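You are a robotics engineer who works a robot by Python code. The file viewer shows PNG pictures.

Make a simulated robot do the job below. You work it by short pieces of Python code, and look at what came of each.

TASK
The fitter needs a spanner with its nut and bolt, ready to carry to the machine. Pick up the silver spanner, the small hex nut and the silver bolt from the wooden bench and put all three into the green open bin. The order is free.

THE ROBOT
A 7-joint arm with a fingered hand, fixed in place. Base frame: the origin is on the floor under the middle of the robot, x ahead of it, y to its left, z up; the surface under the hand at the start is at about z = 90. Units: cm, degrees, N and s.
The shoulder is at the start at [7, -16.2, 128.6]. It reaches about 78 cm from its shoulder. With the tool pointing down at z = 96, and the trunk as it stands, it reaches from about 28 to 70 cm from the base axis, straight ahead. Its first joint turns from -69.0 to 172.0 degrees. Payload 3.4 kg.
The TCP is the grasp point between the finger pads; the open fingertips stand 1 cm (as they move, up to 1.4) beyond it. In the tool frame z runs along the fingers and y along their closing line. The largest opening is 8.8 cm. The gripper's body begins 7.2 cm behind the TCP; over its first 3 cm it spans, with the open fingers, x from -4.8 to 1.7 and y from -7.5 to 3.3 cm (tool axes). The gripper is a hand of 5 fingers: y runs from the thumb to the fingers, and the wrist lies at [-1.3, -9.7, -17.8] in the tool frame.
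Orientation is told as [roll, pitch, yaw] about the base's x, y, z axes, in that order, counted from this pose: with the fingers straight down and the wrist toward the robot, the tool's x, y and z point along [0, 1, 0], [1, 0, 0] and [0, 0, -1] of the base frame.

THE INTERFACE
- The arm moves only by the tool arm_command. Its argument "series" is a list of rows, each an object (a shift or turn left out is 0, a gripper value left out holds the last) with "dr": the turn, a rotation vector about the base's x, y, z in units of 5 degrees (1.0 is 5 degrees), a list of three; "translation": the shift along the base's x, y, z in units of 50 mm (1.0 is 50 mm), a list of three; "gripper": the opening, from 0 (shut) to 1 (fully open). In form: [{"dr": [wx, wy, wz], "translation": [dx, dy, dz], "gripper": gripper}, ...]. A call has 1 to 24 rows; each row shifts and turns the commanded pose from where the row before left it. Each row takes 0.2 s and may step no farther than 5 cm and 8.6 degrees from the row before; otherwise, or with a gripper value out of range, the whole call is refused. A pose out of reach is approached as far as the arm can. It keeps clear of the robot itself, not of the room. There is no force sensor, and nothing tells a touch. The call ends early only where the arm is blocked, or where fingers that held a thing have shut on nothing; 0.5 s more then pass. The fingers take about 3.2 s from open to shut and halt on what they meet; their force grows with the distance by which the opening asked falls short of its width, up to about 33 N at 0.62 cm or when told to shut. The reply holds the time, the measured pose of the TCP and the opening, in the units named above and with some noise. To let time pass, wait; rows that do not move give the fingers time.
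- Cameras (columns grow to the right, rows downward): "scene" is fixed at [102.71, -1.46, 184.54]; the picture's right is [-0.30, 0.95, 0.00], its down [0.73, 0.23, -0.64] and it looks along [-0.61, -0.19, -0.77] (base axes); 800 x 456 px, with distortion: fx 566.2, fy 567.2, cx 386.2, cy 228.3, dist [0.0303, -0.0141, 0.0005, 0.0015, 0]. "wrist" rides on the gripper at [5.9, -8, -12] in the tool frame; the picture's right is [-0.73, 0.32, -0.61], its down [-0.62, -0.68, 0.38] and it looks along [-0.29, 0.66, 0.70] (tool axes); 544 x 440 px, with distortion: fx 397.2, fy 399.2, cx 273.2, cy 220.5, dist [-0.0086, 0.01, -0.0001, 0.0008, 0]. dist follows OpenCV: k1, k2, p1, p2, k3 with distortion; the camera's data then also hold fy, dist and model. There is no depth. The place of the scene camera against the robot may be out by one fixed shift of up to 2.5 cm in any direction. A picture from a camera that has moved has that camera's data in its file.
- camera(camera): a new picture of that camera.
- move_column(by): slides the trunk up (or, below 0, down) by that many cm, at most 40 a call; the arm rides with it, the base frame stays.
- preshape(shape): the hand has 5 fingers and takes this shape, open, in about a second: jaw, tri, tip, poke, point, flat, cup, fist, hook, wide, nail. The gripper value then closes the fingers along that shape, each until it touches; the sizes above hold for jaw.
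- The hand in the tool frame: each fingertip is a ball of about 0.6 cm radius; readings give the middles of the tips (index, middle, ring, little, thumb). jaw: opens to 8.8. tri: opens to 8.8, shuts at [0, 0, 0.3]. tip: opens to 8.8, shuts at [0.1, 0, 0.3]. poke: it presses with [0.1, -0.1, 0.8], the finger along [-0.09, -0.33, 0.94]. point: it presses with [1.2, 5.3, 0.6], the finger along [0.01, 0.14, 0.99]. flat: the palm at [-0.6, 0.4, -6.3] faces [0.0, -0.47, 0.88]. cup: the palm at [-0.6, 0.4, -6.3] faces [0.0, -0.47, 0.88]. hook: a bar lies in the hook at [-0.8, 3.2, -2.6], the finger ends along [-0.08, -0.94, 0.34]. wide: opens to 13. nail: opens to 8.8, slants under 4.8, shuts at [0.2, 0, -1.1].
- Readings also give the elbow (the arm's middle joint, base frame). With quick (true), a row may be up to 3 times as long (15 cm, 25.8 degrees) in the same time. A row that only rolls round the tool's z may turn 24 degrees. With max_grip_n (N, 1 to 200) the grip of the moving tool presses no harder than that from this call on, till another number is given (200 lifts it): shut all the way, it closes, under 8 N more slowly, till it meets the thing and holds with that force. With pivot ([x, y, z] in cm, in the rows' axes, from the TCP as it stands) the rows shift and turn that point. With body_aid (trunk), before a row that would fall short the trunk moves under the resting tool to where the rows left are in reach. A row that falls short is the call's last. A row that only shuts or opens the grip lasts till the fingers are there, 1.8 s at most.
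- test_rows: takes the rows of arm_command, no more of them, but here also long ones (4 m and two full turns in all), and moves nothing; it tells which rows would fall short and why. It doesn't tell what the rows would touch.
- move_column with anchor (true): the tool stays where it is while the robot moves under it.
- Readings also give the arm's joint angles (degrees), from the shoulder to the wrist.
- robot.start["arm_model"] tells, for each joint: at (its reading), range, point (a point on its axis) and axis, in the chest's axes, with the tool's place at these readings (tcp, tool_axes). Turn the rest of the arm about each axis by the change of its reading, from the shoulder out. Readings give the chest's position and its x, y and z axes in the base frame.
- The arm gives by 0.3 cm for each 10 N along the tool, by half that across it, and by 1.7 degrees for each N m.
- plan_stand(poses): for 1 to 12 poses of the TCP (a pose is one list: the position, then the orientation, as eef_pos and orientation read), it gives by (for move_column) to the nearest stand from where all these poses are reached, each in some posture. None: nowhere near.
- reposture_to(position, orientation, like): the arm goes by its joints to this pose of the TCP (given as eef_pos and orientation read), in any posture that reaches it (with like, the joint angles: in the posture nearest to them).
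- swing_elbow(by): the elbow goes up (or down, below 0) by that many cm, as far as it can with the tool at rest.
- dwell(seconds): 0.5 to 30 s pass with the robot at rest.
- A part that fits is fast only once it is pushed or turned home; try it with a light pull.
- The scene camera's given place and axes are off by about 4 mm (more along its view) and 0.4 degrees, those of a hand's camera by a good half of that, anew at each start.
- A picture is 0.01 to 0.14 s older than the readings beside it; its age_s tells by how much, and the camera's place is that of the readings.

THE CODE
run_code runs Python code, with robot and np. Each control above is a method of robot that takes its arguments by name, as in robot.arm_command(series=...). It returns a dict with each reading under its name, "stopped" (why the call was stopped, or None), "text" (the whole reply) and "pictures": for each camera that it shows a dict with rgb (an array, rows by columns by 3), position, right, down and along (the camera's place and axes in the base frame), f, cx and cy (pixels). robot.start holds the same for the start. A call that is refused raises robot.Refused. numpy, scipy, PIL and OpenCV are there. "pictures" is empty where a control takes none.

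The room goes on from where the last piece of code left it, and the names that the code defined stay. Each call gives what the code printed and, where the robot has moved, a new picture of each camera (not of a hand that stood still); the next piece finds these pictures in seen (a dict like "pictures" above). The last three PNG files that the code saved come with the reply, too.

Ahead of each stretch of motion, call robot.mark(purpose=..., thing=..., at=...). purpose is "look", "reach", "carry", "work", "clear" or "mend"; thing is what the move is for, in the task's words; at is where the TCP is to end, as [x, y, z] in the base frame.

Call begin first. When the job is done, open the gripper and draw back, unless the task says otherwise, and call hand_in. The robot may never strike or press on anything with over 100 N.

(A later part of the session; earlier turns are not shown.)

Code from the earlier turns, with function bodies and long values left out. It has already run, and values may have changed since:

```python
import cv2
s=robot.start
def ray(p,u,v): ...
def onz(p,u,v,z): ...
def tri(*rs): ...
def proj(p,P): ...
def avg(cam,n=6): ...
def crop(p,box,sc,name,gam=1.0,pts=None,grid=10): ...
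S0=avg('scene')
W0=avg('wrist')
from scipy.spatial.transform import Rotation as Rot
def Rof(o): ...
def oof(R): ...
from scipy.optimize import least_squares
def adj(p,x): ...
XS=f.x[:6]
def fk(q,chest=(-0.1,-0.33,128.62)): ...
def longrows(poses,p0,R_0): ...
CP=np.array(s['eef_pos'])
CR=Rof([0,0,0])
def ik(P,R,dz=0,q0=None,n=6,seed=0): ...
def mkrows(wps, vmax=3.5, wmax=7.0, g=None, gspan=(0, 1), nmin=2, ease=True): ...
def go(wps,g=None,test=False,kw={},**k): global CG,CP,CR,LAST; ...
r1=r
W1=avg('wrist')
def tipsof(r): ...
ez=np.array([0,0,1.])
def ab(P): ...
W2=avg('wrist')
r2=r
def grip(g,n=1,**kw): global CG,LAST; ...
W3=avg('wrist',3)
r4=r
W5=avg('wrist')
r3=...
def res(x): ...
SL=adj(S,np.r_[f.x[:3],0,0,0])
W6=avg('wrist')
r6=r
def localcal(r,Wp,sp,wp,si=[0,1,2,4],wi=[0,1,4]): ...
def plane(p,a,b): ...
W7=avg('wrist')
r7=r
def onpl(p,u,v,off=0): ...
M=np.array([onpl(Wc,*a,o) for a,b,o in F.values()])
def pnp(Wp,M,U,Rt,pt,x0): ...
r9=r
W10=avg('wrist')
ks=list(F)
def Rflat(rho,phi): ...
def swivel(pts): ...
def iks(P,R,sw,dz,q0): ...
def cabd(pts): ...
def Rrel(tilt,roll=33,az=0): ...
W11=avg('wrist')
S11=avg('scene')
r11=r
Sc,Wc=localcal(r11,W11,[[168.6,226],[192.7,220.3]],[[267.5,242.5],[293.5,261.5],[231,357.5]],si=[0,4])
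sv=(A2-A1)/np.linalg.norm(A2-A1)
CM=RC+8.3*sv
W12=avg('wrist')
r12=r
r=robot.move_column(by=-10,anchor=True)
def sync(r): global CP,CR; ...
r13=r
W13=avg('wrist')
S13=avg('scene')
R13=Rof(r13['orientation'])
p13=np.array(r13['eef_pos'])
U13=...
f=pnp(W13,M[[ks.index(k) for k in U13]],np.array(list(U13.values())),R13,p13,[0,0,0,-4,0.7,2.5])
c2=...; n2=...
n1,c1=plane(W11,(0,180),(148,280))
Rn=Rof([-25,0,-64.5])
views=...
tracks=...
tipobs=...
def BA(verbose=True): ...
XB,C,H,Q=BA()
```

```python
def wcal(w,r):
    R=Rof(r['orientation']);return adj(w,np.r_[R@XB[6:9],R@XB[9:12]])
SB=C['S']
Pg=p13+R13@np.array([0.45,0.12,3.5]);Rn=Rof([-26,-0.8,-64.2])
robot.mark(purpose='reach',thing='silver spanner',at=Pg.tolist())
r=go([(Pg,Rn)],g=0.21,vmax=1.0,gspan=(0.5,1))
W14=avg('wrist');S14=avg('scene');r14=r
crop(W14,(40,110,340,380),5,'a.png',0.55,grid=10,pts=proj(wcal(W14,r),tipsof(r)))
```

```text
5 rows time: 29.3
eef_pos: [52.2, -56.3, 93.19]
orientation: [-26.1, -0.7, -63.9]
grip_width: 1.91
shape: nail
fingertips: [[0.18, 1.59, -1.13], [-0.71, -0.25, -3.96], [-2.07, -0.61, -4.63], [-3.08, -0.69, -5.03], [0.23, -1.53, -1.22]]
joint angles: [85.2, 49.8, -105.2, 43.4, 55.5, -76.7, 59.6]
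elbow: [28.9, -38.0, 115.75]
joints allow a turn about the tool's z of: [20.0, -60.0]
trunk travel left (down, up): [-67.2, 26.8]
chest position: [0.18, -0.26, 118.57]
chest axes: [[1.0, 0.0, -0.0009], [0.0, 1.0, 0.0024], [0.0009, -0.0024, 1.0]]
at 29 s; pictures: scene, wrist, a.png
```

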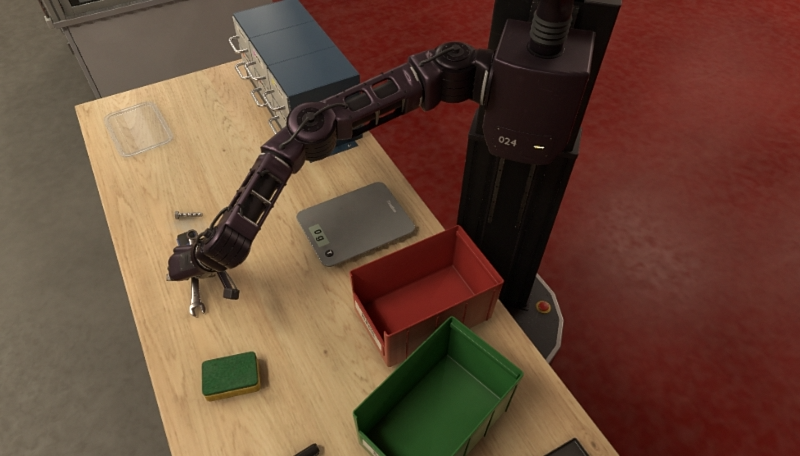

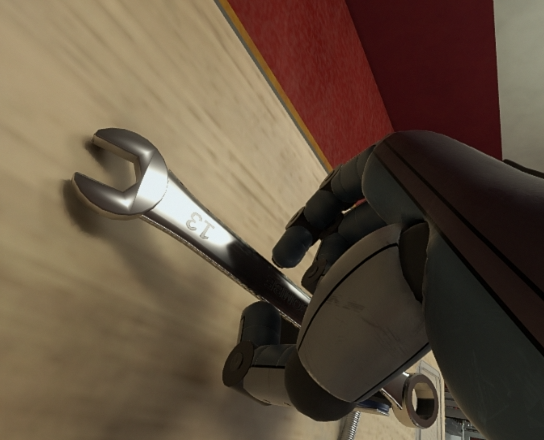

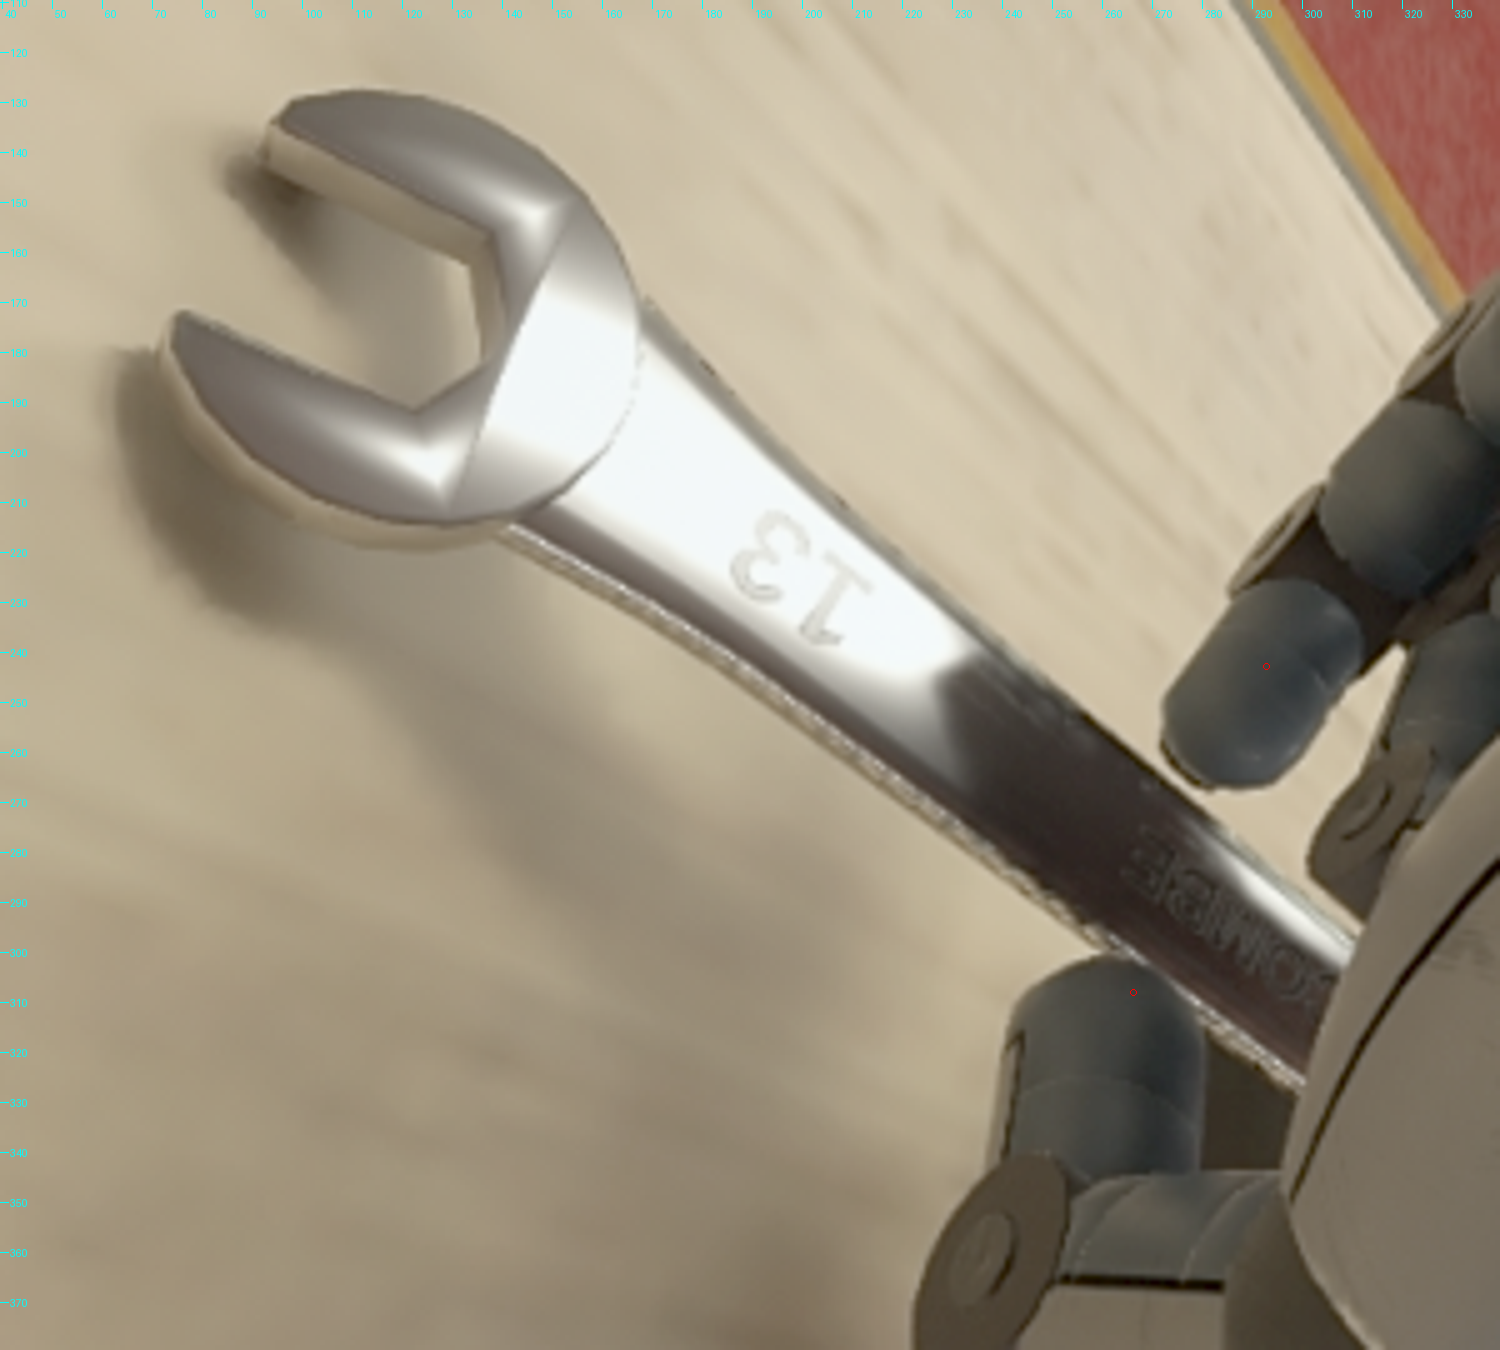

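```python
R14=Rof(r14['orientation']);p14=np.array(r14['eef_pos']);Wc=wcal(W14,r14)
def toolray(w,r,u,v):
    R=Rof(r['orientation']);o,d=ray(wcal(w,r),u,v);return (o-np.array(r['eef_pos']))@R,d@R
def tipx(w,r,u,v,x):
    o,d=toolray(w,r,u,v);return o+d*(x-o[0])/d[0]
for x in (0.05,0.18,0.3):
    print(x,tipx(W14,r14,286,253,x),tipx(W14,r14,261.5,319,x),'|',tipx(W13,r13,290,245.5,x),tipx(W13,r13,258,331,x))
U14={'jc1':(138.3,155.5),'jc2':(122.7,191.5),'1a':(214,226.5),'1b':(207.5,238),'E1':(269,276.5),'E2':(263.5,286),'O':(298.5,304.5),'sh1':(169,169),'sh2':(140,214.5)}
for w,r_,UU in((W13,r13,U13),(W14,r14,U14)):
    f=pnp(wcal(w,r_),1.014*M[[ks.index(k) for k in UU]],np.array(list(UU.values())),Rof(r_['orientation']),np.array(r_['eef_pos']),[0,0,0,-4,0.7,0]);print(Rot.from_rotvec(f.x[:3]).as_euler('xyz',degrees=True),Rot.from_rotvec(f.x[:3]).apply([4.4,-0.13,0])+f.x[3:],f.cost)
n1,c1=plane(SB,(192.2,241),(194.9,292));n2,c2=plane(Wc,(199.5,225),(299,304))
for x in (0.2,3):
    P=np.linalg.solve(np.array([n1,n2,R14[:,0]]),[c1,c2,R14[:,0]@p14+x]);print(ab(P),(P-p14)@R14)
for k in ('1a','O'): print((tri(ray(wcal(W13,r13),*U13[k]),ray(Wc,*U14[k]))[0]-p14)@R14)
crop(W14,(225,225,325,350),10,'a.png',0.4,grid=10)
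```

```text
0.05 [ 0.05  1.36 -0.67] [ 0.05 -1.76 -0.86] | [ 0.05  2.35 -0.69] [ 0.05 -1.75 -0.91]
0.18 [ 0.18  1.14 -0.92] [ 0.18 -1.9  -1.11] | [ 0.18  2.12 -0.94] [ 0.18 -1.89 -1.16]
0.3 [ 0.3   0.94 -1.16] [ 0.3  -2.04 -1.34] | [ 0.3   1.91 -1.18] [ 0.3  -2.01 -1.39]
[-0.02  3.31  0.17] [0.44 0.06 2.37] 3.6896865286861065
[-3.72  0.38  1.67] [-0.12 -0.46 -1.03] 3.4916171761655135
[-2.46 76.76 93.61] [ 0.2  -0.1  -0.56]
[-0.1  77.6  92.35] [ 3.   -0.09 -0.54]
[ 3.1   0.5  -0.28]
[-1.07 -0.18 -0.82]
at 29 s; pictures: a.png
```

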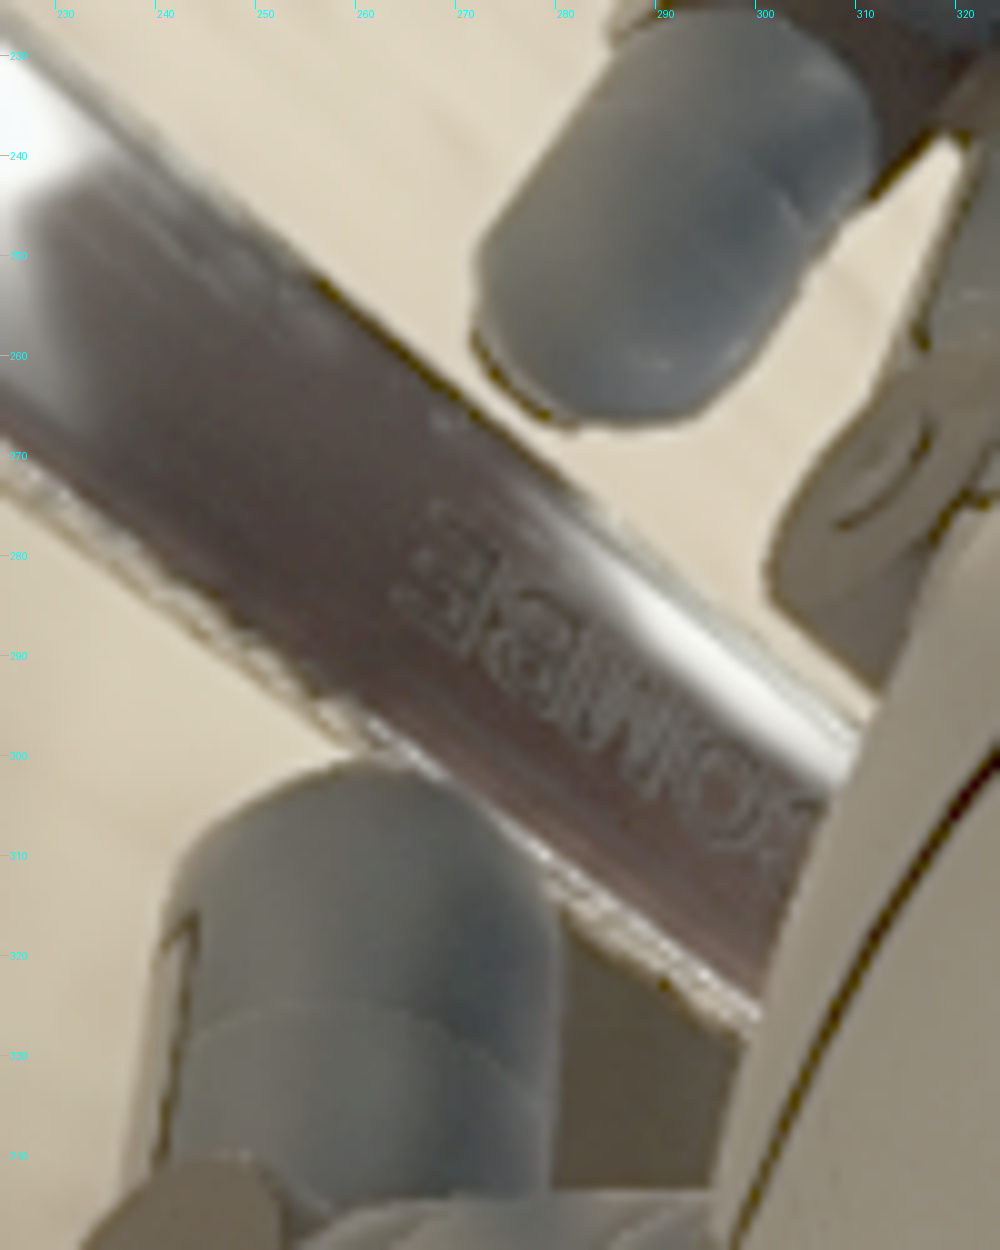

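```python
def shift(A,B,box,guess=(0,0)):
    a=cv2.cvtColor(A['rgb'],cv2.COLOR_RGB2GRAY).astype(np.float32);b=cv2.cvtColor(B['rgb'],cv2.COLOR_RGB2GRAY).astype(np.float32)
    Wm=np.array([[1,0,box[0]+guess[0]],[0,1,box[1]+guess[1]]],np.float32)
    c,Wm=cv2.findTransformECC(a[box[1]:box[3],box[0]:box[2]],b,Wm,cv2.MOTION_TRANSLATION,(3,100,1e-5),None,1)
    return np.round(Wm[:,2]-box[:2],2),round(c,3)
print('spanner',shift(S13,S14,(186,285,207,320)),shift(S11,S14,(186,285,207,320)))
print('cam',shift(S13,S14,(216,283,239,298),(3,5)),proj(SB,W14['position'])-proj(SB,W13['position']))
print('hand',shift(S13,S14,(162,238,178,265),(6,5)),proj(SB,p14+R14@[-2,3,-7])-proj(SB,p13+R13@[-2,3,-7]))
crop(S14,(155,215,245,325),9,'b.png',0.6,grid=5)
crop(S13,(155,215,245,325),9,'a.png',0.6,grid=5)
crop(W14,(330,340,480,440),7,'c.png',0.6,grid=10,pts=proj(Wc,Q['ringc']))
```

```text
spanner (array([-0.01,  0.02]), 0.988) (array([-0.04,  0.07]), 0.957)
cam (array([3.22, 4.09]), 0.984) [[4.55 3.15]]
hand (array([5.2, 5.8]), 0.965) [[4.33 5.25]]
at 29 s; pictures: b.png, a.png, c.png
```

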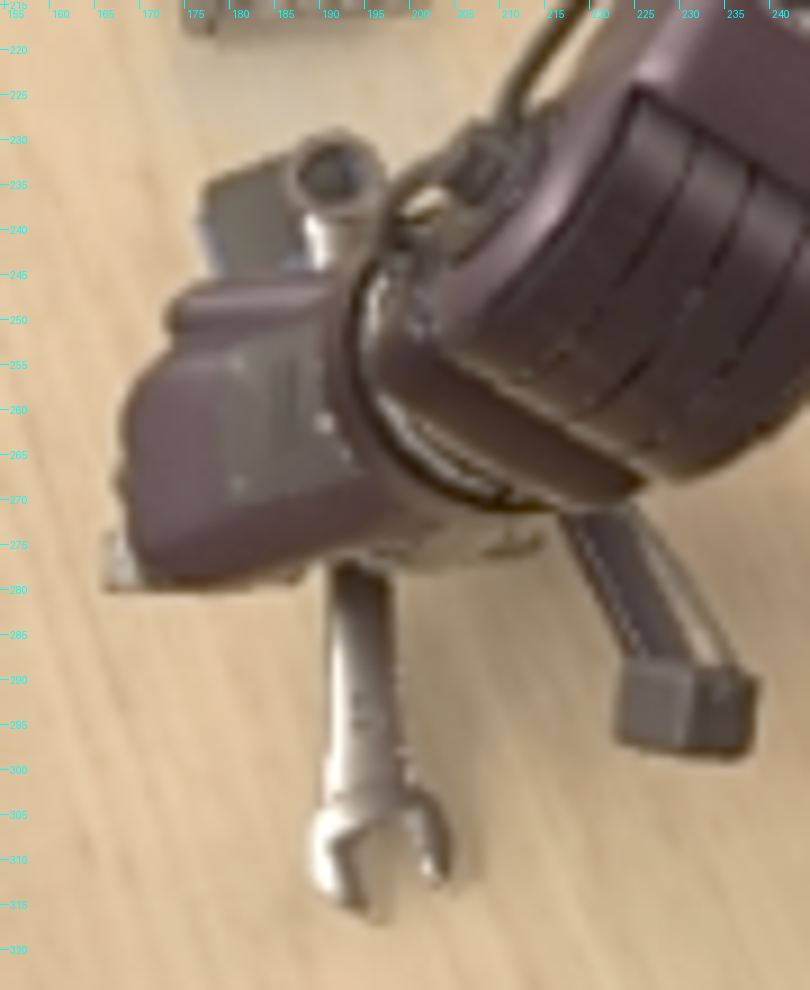

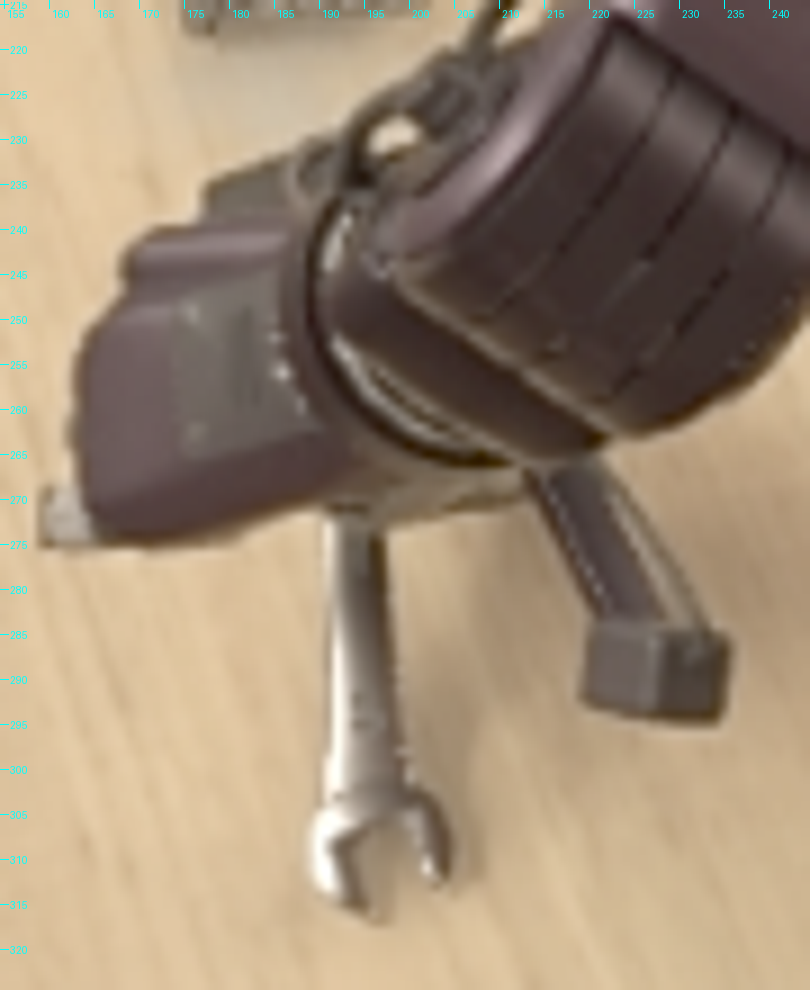

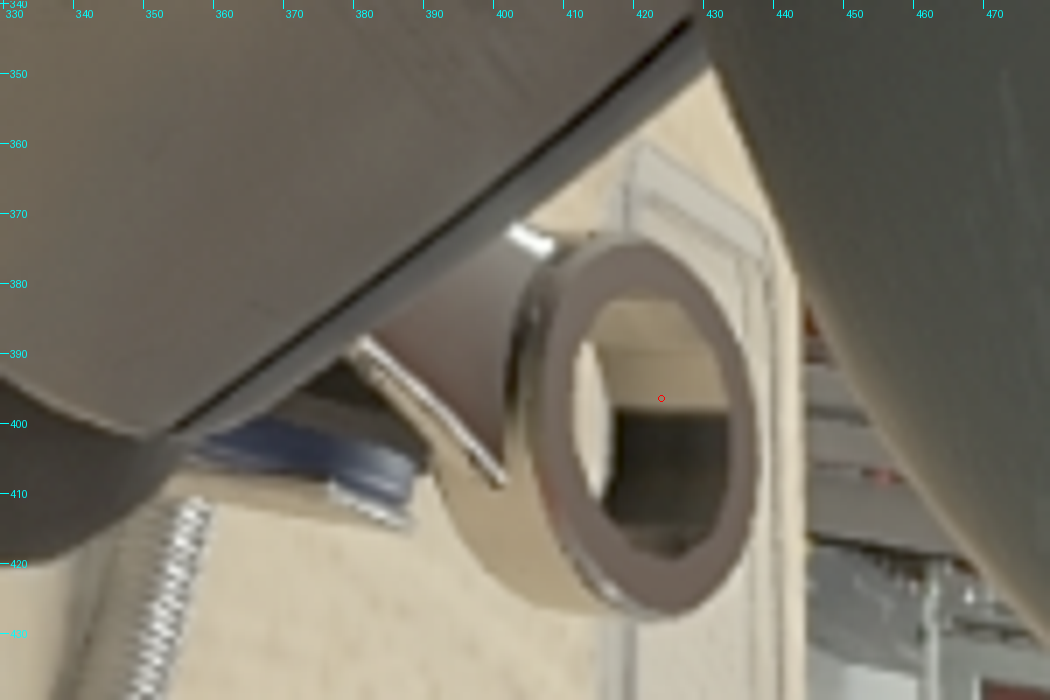

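```python
views['14']=(W14,r14);views['12']=(W12,r12)
L=[]
for k,(w,r_) in views.items():
    R=Rof(r_['orientation']);t=(w['position']-r_['eef_pos'])@R;Rc=R.T@np.stack([w['right'],w['down'],w['along']],1)
    L.append((t,Rot.from_matrix(Rc).as_rotvec(degrees=True)));print(k,*L[-1])
TC=np.median([l[0] for l in L],0);RCt=Rot.from_rotvec(np.median([l[1] for l in L],0),degrees=True).as_matrix()
def posefrom(w,r_):
    R=Rot.from_matrix(np.stack([w['right'],w['down'],w['along']],1)).as_matrix()@RCt.T
    return dict(eef_pos=w['position']-R@TC,orientation=oof(R),fingertips=r_['fingertips'])
for k in views: views[k]=(views[k][0],posefrom(*views[k]))
del views['12']
tracks['13c']['14']=(199.7,224.7);tracks['ringc']['14']=(422.3,400.6);tracks['tipBc']['14']=(94,134.5)
tracks['tipAc']={'S':(203.6,313),'13':(42.3,208.7),'14':(76,171.7)}
for k in('jc1','jc2','O','1a','1b'): tracks[k+'c']={'13':U13[k],'14':U14[k]}
tracks['Oc']['14']=(299,303.7)
XB,C,H,Q=BA();SB=C['S']
for t in('ringc','Gc','Oc','13c','tipBc'): print(t,ab(Q[t]),(Q[t]-H['14'][0])@H['14'][1])
r14c=views['14'][1];r13c=views['13'][1];print(r14c)
for x in (0.05,0.18,0.3):
    print(x,tipx(W14,r14c,286,253,x),tipx(W14,r14c,261,319,x),'|',tipx(W13,r13c,290,245.5,x),tipx(W13,r13c,258,331,x))
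```

```text
0 [  5.99  -7.98 -12.26] [-39.52  45.7  135.92]
1 [  6.1   -8.01 -12.38] [-39.5   45.51 136.03]
2 [  5.96  -8.   -12.09] [-39.46  45.49 136.16]
3 [  5.92  -7.92 -11.97] [-39.28  45.61 136.12]
5 [  5.91  -7.91 -11.99] [-39.22  45.53 136.11]
6 [  5.93  -8.06 -12.1 ] [-39.21  45.76 136.02]
7 [  5.93  -8.16 -12.17] [-39.36  45.58 136.17]
10 [  6.02  -8.06 -12.1 ] [-39.21  45.5  136.03]
11 [  5.96  -7.98 -12.1 ] [-39.52  45.66 136.11]
13 [  5.96  -7.92 -12.13] [-39.17  45.6  136.05]
14 [  5.82  -8.22 -11.88] [-39.23  45.41 136.15]
12 [  5.97  -7.93 -12.12] [-39.23  45.68 136.04]
36.61874921488942 [-0.72  0.91  1.17 -0.11 -0.25  0.13 -0.07  0.02 -0.05  0.27  0.06  0.04]
[[-0.01  0.   -0.01  0.1   0.08 -0.04]
 [-0.05 -0.   -0.08 -0.02  0.09 -0.05]
 [ 0.09  0.    0.03  0.   -0.02  0.01]
 [-0.07  0.01  0.07  0.01 -0.02 -0.  ]
 [ 0.    0.01  0.01  0.    0.   -0.  ]
 [ 0.03  0.06 -0.03 -0.01  0.05  0.11]
 [-0.05 -0.07  0.03  0.02 -0.06 -0.09]
 [-0.   -0.03  0.02  0.   -0.   -0.01]
 [ 0.02  0.03 -0.03  0.01 -0.    0.01]
 [-0.09  0.02 -0.02  0.01  0.03  0.03]
 [ 0.18 -0.04  0.01  0.    0.01 -0.02]]
ringc [-9.31 74.15 97.88] [-8.24 -0.15 -1.35]
Gc [-5.19 75.66 95.55] [-3.28 -0.09 -1.18]
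Oc [-2.94 76.25 94.72] [-0.83 -0.28 -1.46]
13c [ 0.72 77.73 92.44] [ 3.72 -0.09 -1.15]
tipBc [ 4.28 79.24 90.45] [ 8.05  0.16 -1.05]
{'eef_pos': array([ 51.88, -56.17,  93.04]), 'orientation': array([-26.1 ,  -0.59, -64.  ]), 'fingertips': [[0.18, 1.59, -1.13], [-0.71, -0.25, -3.96], [-2.07, -0.61, -4.63], [-3.08, -0.69, -5.03], [0.23, -1.53, -1.22]]}
0.05 [ 0.05  1.8  -0.71] [ 0.05 -1.39 -0.87] | [ 0.05  2.19 -0.79] [ 0.05 -1.9  -1.  ]
0.18 [ 0.18  1.59 -0.96] [ 0.18 -1.53 -1.12] | [ 0.18  1.96 -1.04] [ 0.18 -2.03 -1.25]
0.3 [ 0.3   1.38 -1.2 ] [ 0.3  -1.67 -1.35] | [ 0.3   1.75 -1.27] [ 0.3  -2.16 -1.47]
at 29 s; pictures: none, as the robot has not moved
```

```python
robot.mark(purpose='reach',thing='silver spanner',at=CP.tolist())
r=grip(0.0,max_grip_n=5)
W15=avg('wrist');r15=r
def showw(w,r_,box,sc,name,gam=0.5,extra=None):
    rc=posefrom(w,r_);pts=proj(wcal(w,rc),tipsof(rc)[[0,4]])
    crop(w,box,sc,name,gam,grid=10 if sc>4 else 20,pts=pts if extra is None else np.r_[pts,extra])
showw(W15,r,(40,100,460,440),3,'a.png',extra=np.array(list(U14.values())))
showw(W15,r,(225,225,325,350),9,'b.png',0.4)
```

```text
time: 30.4
eef_pos: [52.16, -56.18, 93.08]
orientation: [-26.1, -0.7, -63.9]
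grip_width: 0.94
shape: nail
fingertips: [[0.25, 0.98, -1.1], [-0.68, -0.22, -4.39], [-2.08, -0.56, -5.07], [-2.99, -0.74, -5.5], [0.23, -1.27, -1.23]]
joint angles: [85.3, 49.8, -105.2, 43.3, 55.6, -76.7, 59.5]
elbow: [28.89, -38.07, 115.93]
joints allow a turn about the tool's z of: [20.0, -60.0]
trunk travel left (down, up): [-67.2, 26.8]
chest position: [0.17, -0.23, 118.57]
chest axes: [[1.0, 0.0, -0.0007], [0.0, 1.0, 0.0022], [0.0007, -0.0022, 1.0]]
at 30 s; pictures: scene, wrist, a.png, b.png
```

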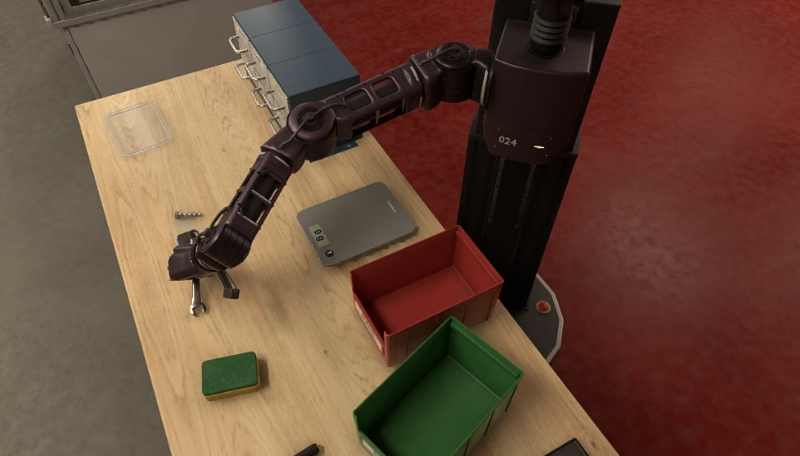

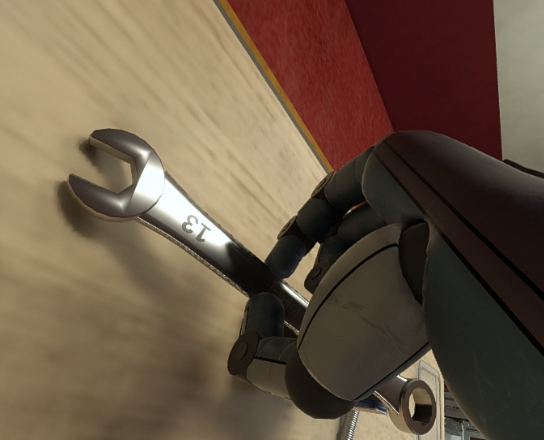

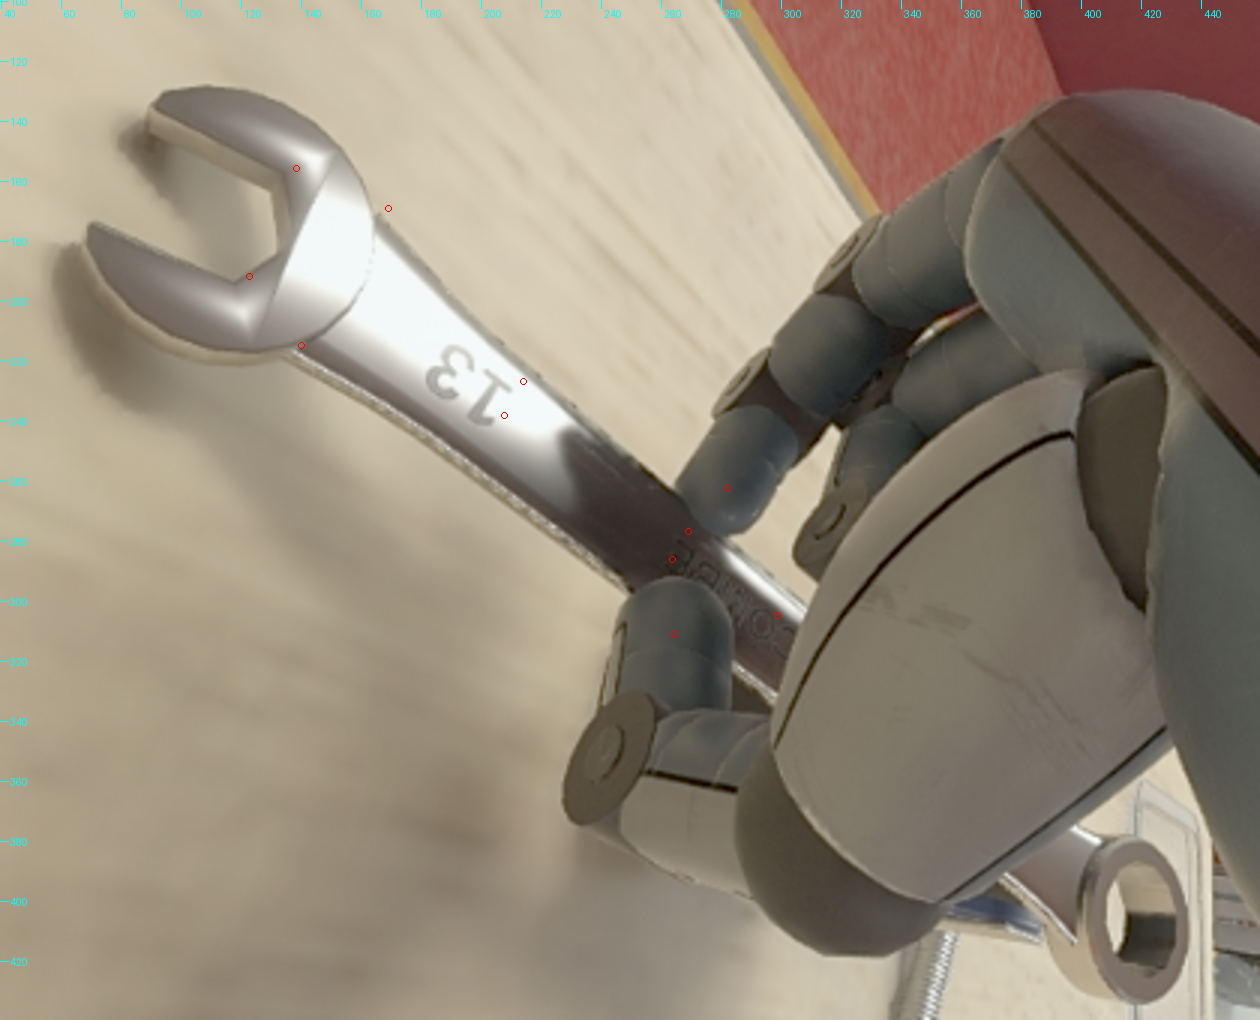

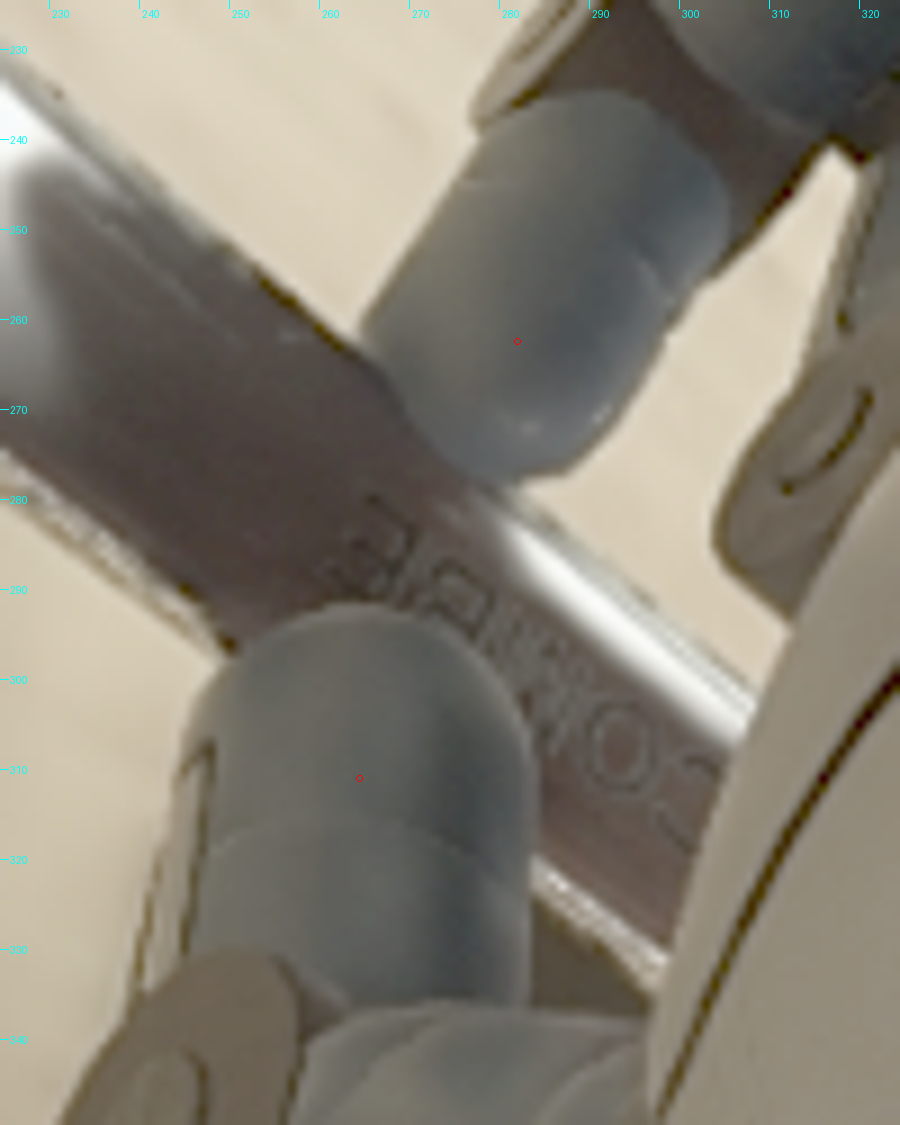

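```python
wps=[(CP+[0.3,0.2,2.0],CR),(CP+[1.5,1.5,5.5],Rof([-8,0,-62]))]
go(wps,test=True,vmax=0.7,wmax=3)
robot.mark(purpose='carry',thing='silver spanner',at=[65.3,-3.7,93])
r=go(wps,vmax=0.7,wmax=3)
W16=avg('wrist',3);r16=r
showw(W16,r,(40,100,460,440),3,'a.png',extra=np.array(list(U14.values())))
showw(W16,r,(225,225,325,350),9,'b.png',0.4)
```

```text
11 every row is in reach
fingertips at the last pose, as now bent (base frame): [[54.4, -55.2, 99.7], [53.4, -54.4, 103.1], [52.1, -54.8, 103.9], [51.3, -55.1, 104.5], [53.3, -53.3, 99.8]]
11 rows time: 33.2
eef_pos: [53.53, -54.52, 98.78]
orientation: [-7.8, 0.4, -61.7]
grip_width: 0.67
shape: nail
fingertips: [[0.37, 0.78, -1.16], [-0.68, -0.19, -4.79], [-2.03, -0.64, -5.26], [-3.05, -0.6, -5.82], [0.21, -1.33, -1.11]]
joint angles: [95.4, 61.6, -104.0, 61.4, 59.7, -73.1, 66.0]
elbow: [23.96, -42.02, 119.57]
joints allow a turn about the tool's z of: [40.0, -70.0]
trunk travel left (down, up): [-67.2, 26.8]
chest position: [0.12, -0.35, 118.62]
chest axes: [[1.0, 0.0, -0.0008], [0.0, 1.0, 0.0026], [0.0008, -0.0026, 1.0]]
at 33 s; pictures: scene, wrist, a.png, b.png
```

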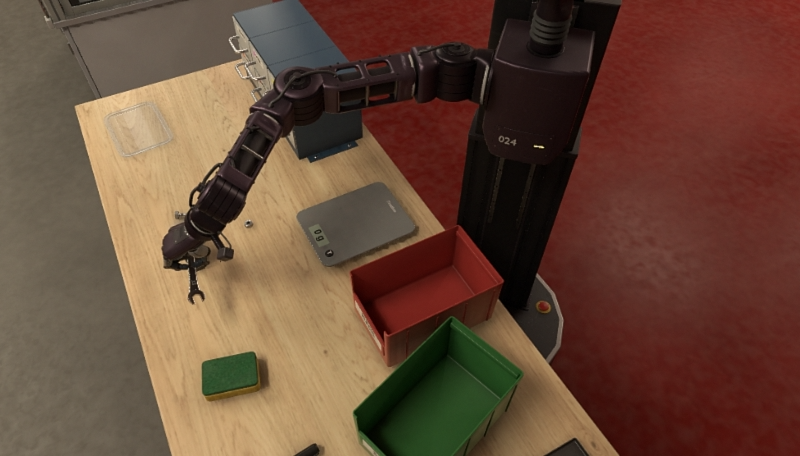

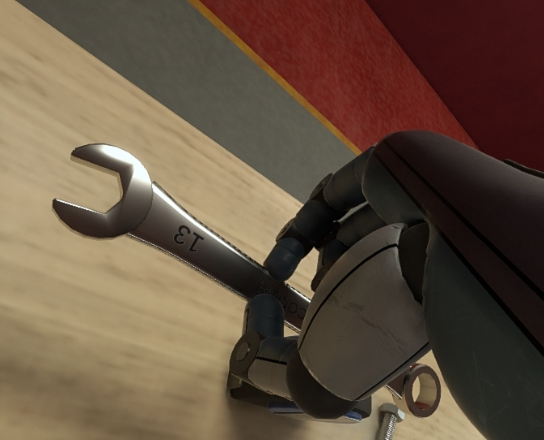

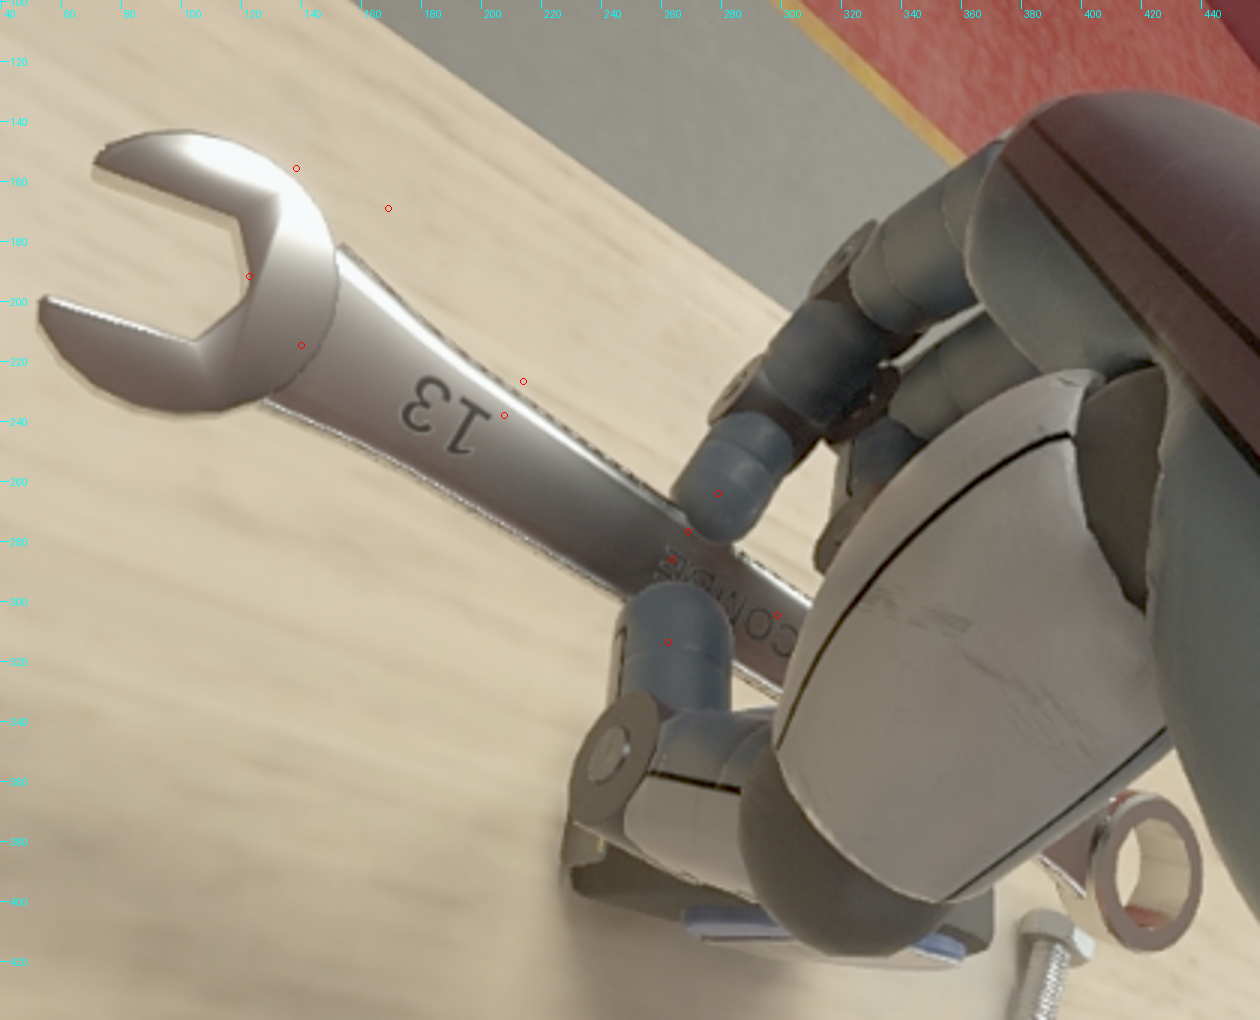

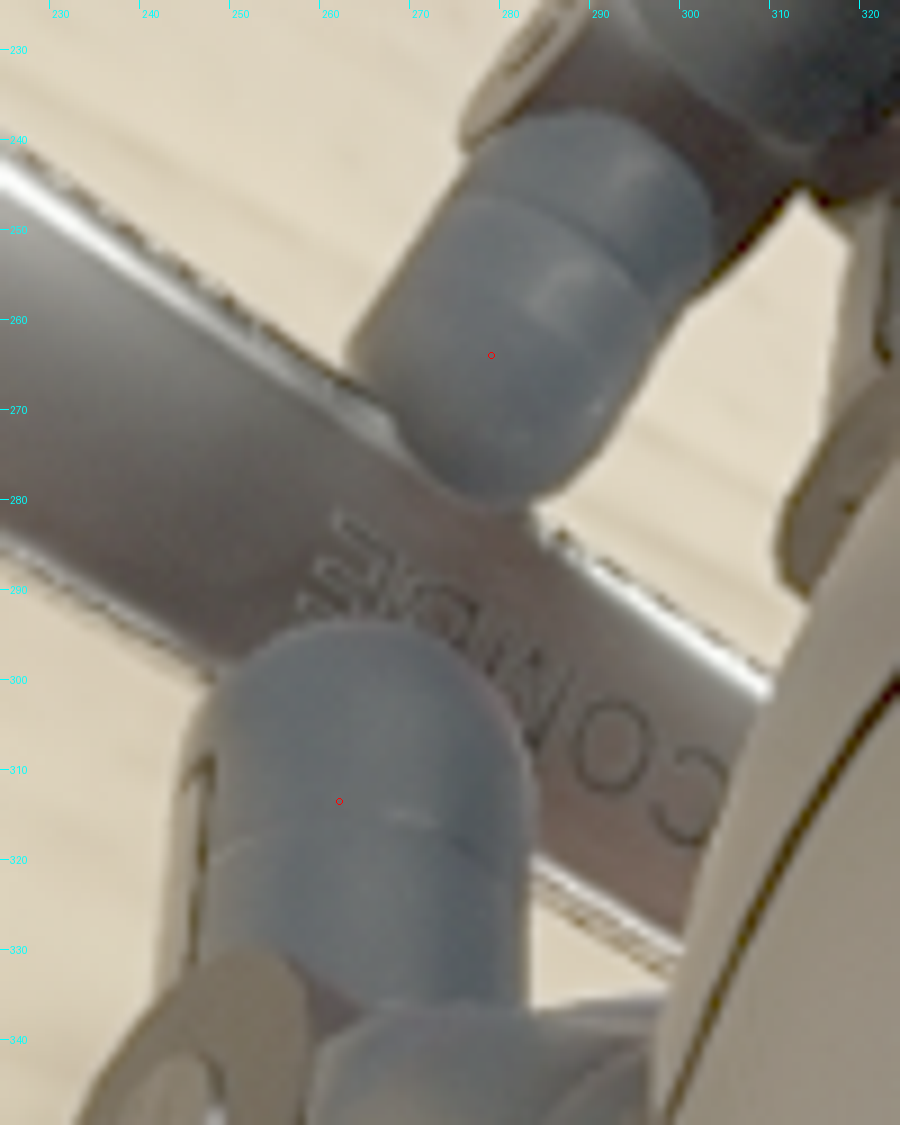

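```python
r16c=posefrom(W16,r16)
U16={'jc1':(120,171.5),'jc2':(104.5,213.5),'1a':(203.3,237.3),'1b':(197,250.5),'E1':(262,281.5),'E2':(257.5,291),'O':(292.5,307),'sh1':(154,180.5),'sh2':(127,232.5)}
Mx=np.r_[1.014*M[[ks.index(k) for k in U16]],[[-4.0,-0.13,-0.33]]];Ux=np.r_[list(U16.values()),[[422,390]]]
f=pnp(wcal(W16,r16c),Mx,Ux,Rof(r16c['orientation']),r16c['eef_pos'],[0,0,0,-4,0,-1]);Rs=Rot.from_rotvec(f.x[:3]);print(Rs.as_euler('xyz',degrees=True),Rs.apply([4.4,-0.13,0])+f.x[3:],f.cost)
SPN=Rs.apply([[-5,-0.13,0.6],[-4,0.9,0.6],[-4,-1.15,0.6],[12.3,0.2,0.45],[11.9,-1.7,0.45],[10.8,1.1,0.45],[10.4,-1.9,0.45]])+f.x[3:];print(SPN)
zt=Q['gr'][2];BC=np.array([onz(SB,*p,zt) for p in[(353.7,412),(451.5,317),(522.5,373)]]);print(zt,BC,Q['knot'])
bc=(BC[0]+BC[2])/2;ul=(BC[0]-BC[1]);BL=np.linalg.norm(ul);ul/=BL;ut=np.cross(ez,ul);BW=(BC[2]-BC[1])@ut;print(bc,np.degrees(np.arctan2(ul[1],ul[0])),BL,BW,(BC[2]-BC[1])@ul)
HS=np.array([[6.3,-8.8,-13,2.3],[-1.3,-6.4,-13.4,4.3],[-1.3,-9.7,-17.8,4.5],[-1.3,-4.3,-10.5,3.6],[0,-3.8,-6.5,1.8],[0,-3.2,-3,1.3],[0.3,3.8,-3.5,1.1],[0.6,2.5,-7,1.4],[-3.8,2.5,-6.5,1.3],[-3.8,2.5,-2.5,1.1],[-3.6,-1,-8,1.6],[0.3,-1,-9,1.8],[3,-7,-13,1]])
def binclear(P,R,HS=HS):
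    X=P+HS[:,:3]@R.T;u=np.abs((X-bc)@ul)-BL/2;v=np.abs((X-bc)@ut)-BW/2
    dh=np.where((u<0)&(v<0),np.minimum(-u,-v),np.hypot(np.maximum(u,0),np.maximum(v,0)))
    return np.hypot(np.maximum(dh-0.4,0),np.maximum(X[:,2]-zt,0))-HS[:,3]
def Ryp(yaw,pitch,roll=0): return Rof([roll,pitch,yaw])
for yaw in (50,60,68):
  for pitch in (0,10,18):
    for off in (1.0,):
      R=Ryp(yaw,pitch,3);P=bc+off*ut;P[2]=90.9-(SPN@R.T)[:,2].min()
      X=P+SPN@R.T;q,e,m,el=ik(P,R,-10,q0=[80,15,-84,42,100,-55,-40],n=1)
      print(yaw,pitch,P,'sp',(BL/2-np.abs((X-bc)@ul).max()).round(1),(BW/2-np.abs((X-bc)@ut).max()).round(1),binclear(P,R).round(1),e,m)
```

```text
[-8.16  1.57 -4.86] [ 0.1  -0.39 -1.15] 7.698272215227156
[[-9.23  0.49 -0.3 ]
 [-8.16  1.42 -0.47]
 [-8.32 -0.6  -0.18]
 [ 8.02 -0.67 -0.97]
 [ 7.47 -2.51 -0.69]
 [ 6.59  0.34 -1.05]
 [ 5.96 -2.58 -0.62]]
102.62998784106112 [[ 72.12 -15.3  102.63]
 [ 51.88  -5.02 102.63]
 [ 58.35   7.83 102.63]] [ 58.55 -26.32  90.16]
[ 65.23  -3.73 102.63] -26.913267000270455 22.697617778446155 14.383914627747055 -0.05225694730864004
50 0 [65.69 -2.84 91.15] sp 2.2 4.4 [-0.4 -2.2  1.9 -0.4  2.2  3.3  1.   1.9  3.   3.1  4.3  5.   1.2] 0.0 30.1
50 10 [65.69 -2.84 91.17] sp 2.2 4.1 [2.  0.1 3.2 1.4 3.4 3.9 0.4 0.8 2.  2.8 4.7 3.5 3.7] 0.02 14.5
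50 18 [65.69 -2.84 91.3 ] sp 2.3 4.0 [ 3.8  2.   4.7  2.9  4.3  4.4  0.1 -0.1  1.2  2.6  3.7  2.2  5.7] 1.53 9.6
60 0 [65.69 -2.84 91.15] sp 2.1 5.2 [-0.5 -2.1  1.8 -0.2  2.2  3.3  0.9  1.9  2.2  2.4  5.   5.   0.9] 0.0 25.6
60 10 [65.69 -2.84 91.17] sp 2.1 5.2 [1.3 0.3 3.3 1.7 3.4 3.9 0.3 0.7 1.2 2.  4.  3.4 3.3] 0.87 9.7
60 18 [65.69 -2.84 91.3 ] sp 2.1 5.1 [ 3.3  2.3  4.9  3.2  4.4  4.4 -0.  -0.2  0.4  1.8  3.   2.2  5.3] 2.12 9.6
68 0 [65.69 -2.84 91.15] sp 2.2 4.1 [-0.4 -1.9  1.8  0.1  2.2  3.3  0.9  1.9  1.6  1.9  4.8  5.   0.8] 0.62 9.7
68 10 [65.69 -2.84 91.17] sp 2.2 4.1 [1.  0.5 3.3 1.9 3.4 3.9 0.4 0.7 0.6 1.5 3.5 3.4 3. ] 1.62 9.6
68 18 [65.69 -2.84 91.3 ] sp 2.2 4.1 [ 2.8  2.5  5.   2.9  4.4  4.4  0.  -0.1 -0.2  1.3  2.4  2.2  5. ] 2.61 9.6
at 33 s; pictures: none, as the robot has not moved
```

```python
for yaw,pitch,roll,off,al in[(45,15,0,0.2,0),(42,15,0,0.2,-0.2),(42,17,-2,0,0),(38,16,-2,0,0)]:
      R=Ryp(yaw,pitch,roll);P=bc+off*ut+al*ul;P[2]=90.8-(SPN@R.T)[:,2].min()
      X=P+SPN@R.T;q,e,m,el=ik(P,R,-10,q0=[80,15,-84,42,100,-55,-40],n=1)
      print(yaw,pitch,P,'sp',(BL/2-np.abs((X-bc)@ul)).round(1),(BW/2-np.abs((X-bc)@ut).max()).round(1),binclear(P,R).round(1),e,m,q.round())
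      print(robot.test_rows(series=longrows([[57,-46,106,0,0,-45],[62,-25,108.5,0,4,0],[P[0],P[1],106,roll,pitch-3,yaw],[P[0],P[1],P[2],roll,pitch,yaw]],CP,CR))['text'][:260])
```

```text
45 15 [65.32 -3.56 90.71] sp [2.4 3.1 3.6 3.6 3.6 5.3 5. ] 4.3 [2.2 0.5 3.6 1.6 3.3 3.5 1.  1.  2.6 3.8 5.1 3.4 4.3] 0.01 19.5 [  86.    0. -117.   22.  126.  -57.  -30.]
every row is in reach
fingertips at the last pose, as now bent (base frame): [[65.8, -2.6, 91.6], [66.5, -3.3, 95.5], [67.3, -4.5, 96.0], [68.0, -5.0, 96.5], [64.4, -4.1, 92.2]]
42 15 [65.15 -3.47 90.71] sp [2.7 3.4 4.  3.5 3.4 5.2 4.8] 3.9 [1.9 0.5 3.6 1.6 3.3 3.5 1.1 1.  2.8 4.  5.1 3.4 4.5] 0.0 25.6 [  87.    3. -116.   28.  121.  -55.  -23.]
every row is in reach
fingertips at the last pose, as now bent (base frame): [[65.7, -2.5, 91.6], [66.3, -3.3, 95.5], [67.1, -4.5, 96.0], [67.8, -5.0, 96.5], [64.2, -3.9, 92.2]]
42 17 [65.23 -3.73 90.49] sp [2.5 3.2 3.8 3.7 3.5 5.4 4.9] 3.8 [1.7 0.8 3.7 1.9 3.5 3.5 1.2 1.  2.7 4.1 5.1 3.2 4.8] 0.01 20.8 [  86.   -0. -117.   23.  121.  -57.  -25.]
every row is in reach
fingertips at the last pose, as now bent (base frame): [[65.7, -2.7, 91.4], [66.4, -3.3, 95.2], [67.2, -4.5, 95.9], [67.9, -5.0, 96.4], [64.3, -4.1, 92.0]]
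38 16 [65.23 -3.73 90.46] sp [2.7 3.3 4.  3.9 3.6 5.6 4.9] 3.3 [1.4 0.6 3.6 1.7 3.4 3.5 1.3 1.1 3.2 4.4 4.9 3.4 4.8] 0.0 25.8 [  88.    3. -117.   30.  116.  -54.  -16.]
every row is in reach
fingertips at the last pose, as now bent (base frame): [[65.8, -2.8, 91.4], [66.4, -3.4, 95.2], [67.1, -4.7, 95.9], [67.7, -5.3, 96.4], [64.3, -4.1, 91.9]]
at 33 s; pictures: scene, wrist
```

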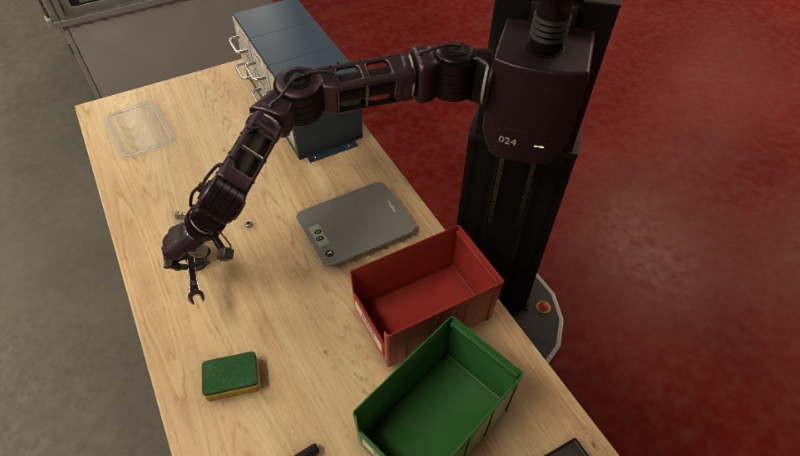

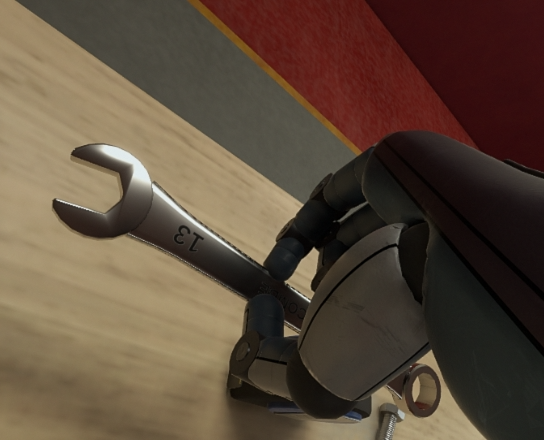

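```python
Prel=np.array([65.3,-3.5,91.1]);Rr=Ryp(42,16.5,-2)
wps=[([57,-46,105.5],Rof([-2,0,-44])),([62.5,-25,108],Rof([0,4,2])),([65.3,-3.5,106],Ryp(42,12,-2))]
go(wps,test=True,vmax=3,wmax=6)
robot.mark(purpose='carry',thing='silver spanner',at=Prel.tolist())
r=go(wps,vmax=3,wmax=6)
W17=avg('wrist',3);r17=r
BC4=np.r_[BC,[BC[0]+BC[2]-BC[1]]];BF=BC4.copy();BF[:,2]=90.3
showw(W17,r,(0,0,544,440),2,'a.png',0.7,extra=proj(wcal(W17,posefrom(W17,r)),np.r_[BC4,BF]))
```

```text
21 every row is in reach
fingertips at the last pose, as now bent (base frame): [[65.8, -2.6, 106.9], [66.2, -3.3, 110.8], [66.9, -4.5, 111.4], [67.6, -5.1, 111.9], [64.3, -4.0, 107.4]]
21 rows time: 37.9
eef_pos: [65.23, -3.54, 106.27]
orientation: [-1.6, 12.1, 41.9]
grip_width: 0.57
shape: nail
fingertips: [[0.26, 0.93, -0.9], [-0.68, -0.19, -4.79], [-2.05, -0.36, -5.44], [-3.13, -0.53, -5.76], [0.11, -1.18, -1.1]]
joint angles: [96.3, 10.1, -86.4, 41.1, 93.9, -72.9, -11.7]
elbow: [37.76, -19.16, 122.11]
joints allow a turn about the tool's z of: [80.0, -10.0]
trunk travel left (down, up): [-67.2, 26.8]
chest position: [0.2, -0.11, 118.6]
chest axes: [[1.0, 0.0, -0.0015], [0.0, 1.0, 0.0011], [0.0015, -0.0011, 1.0]]
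at 38 s; pictures: scene, wrist, a.png
```

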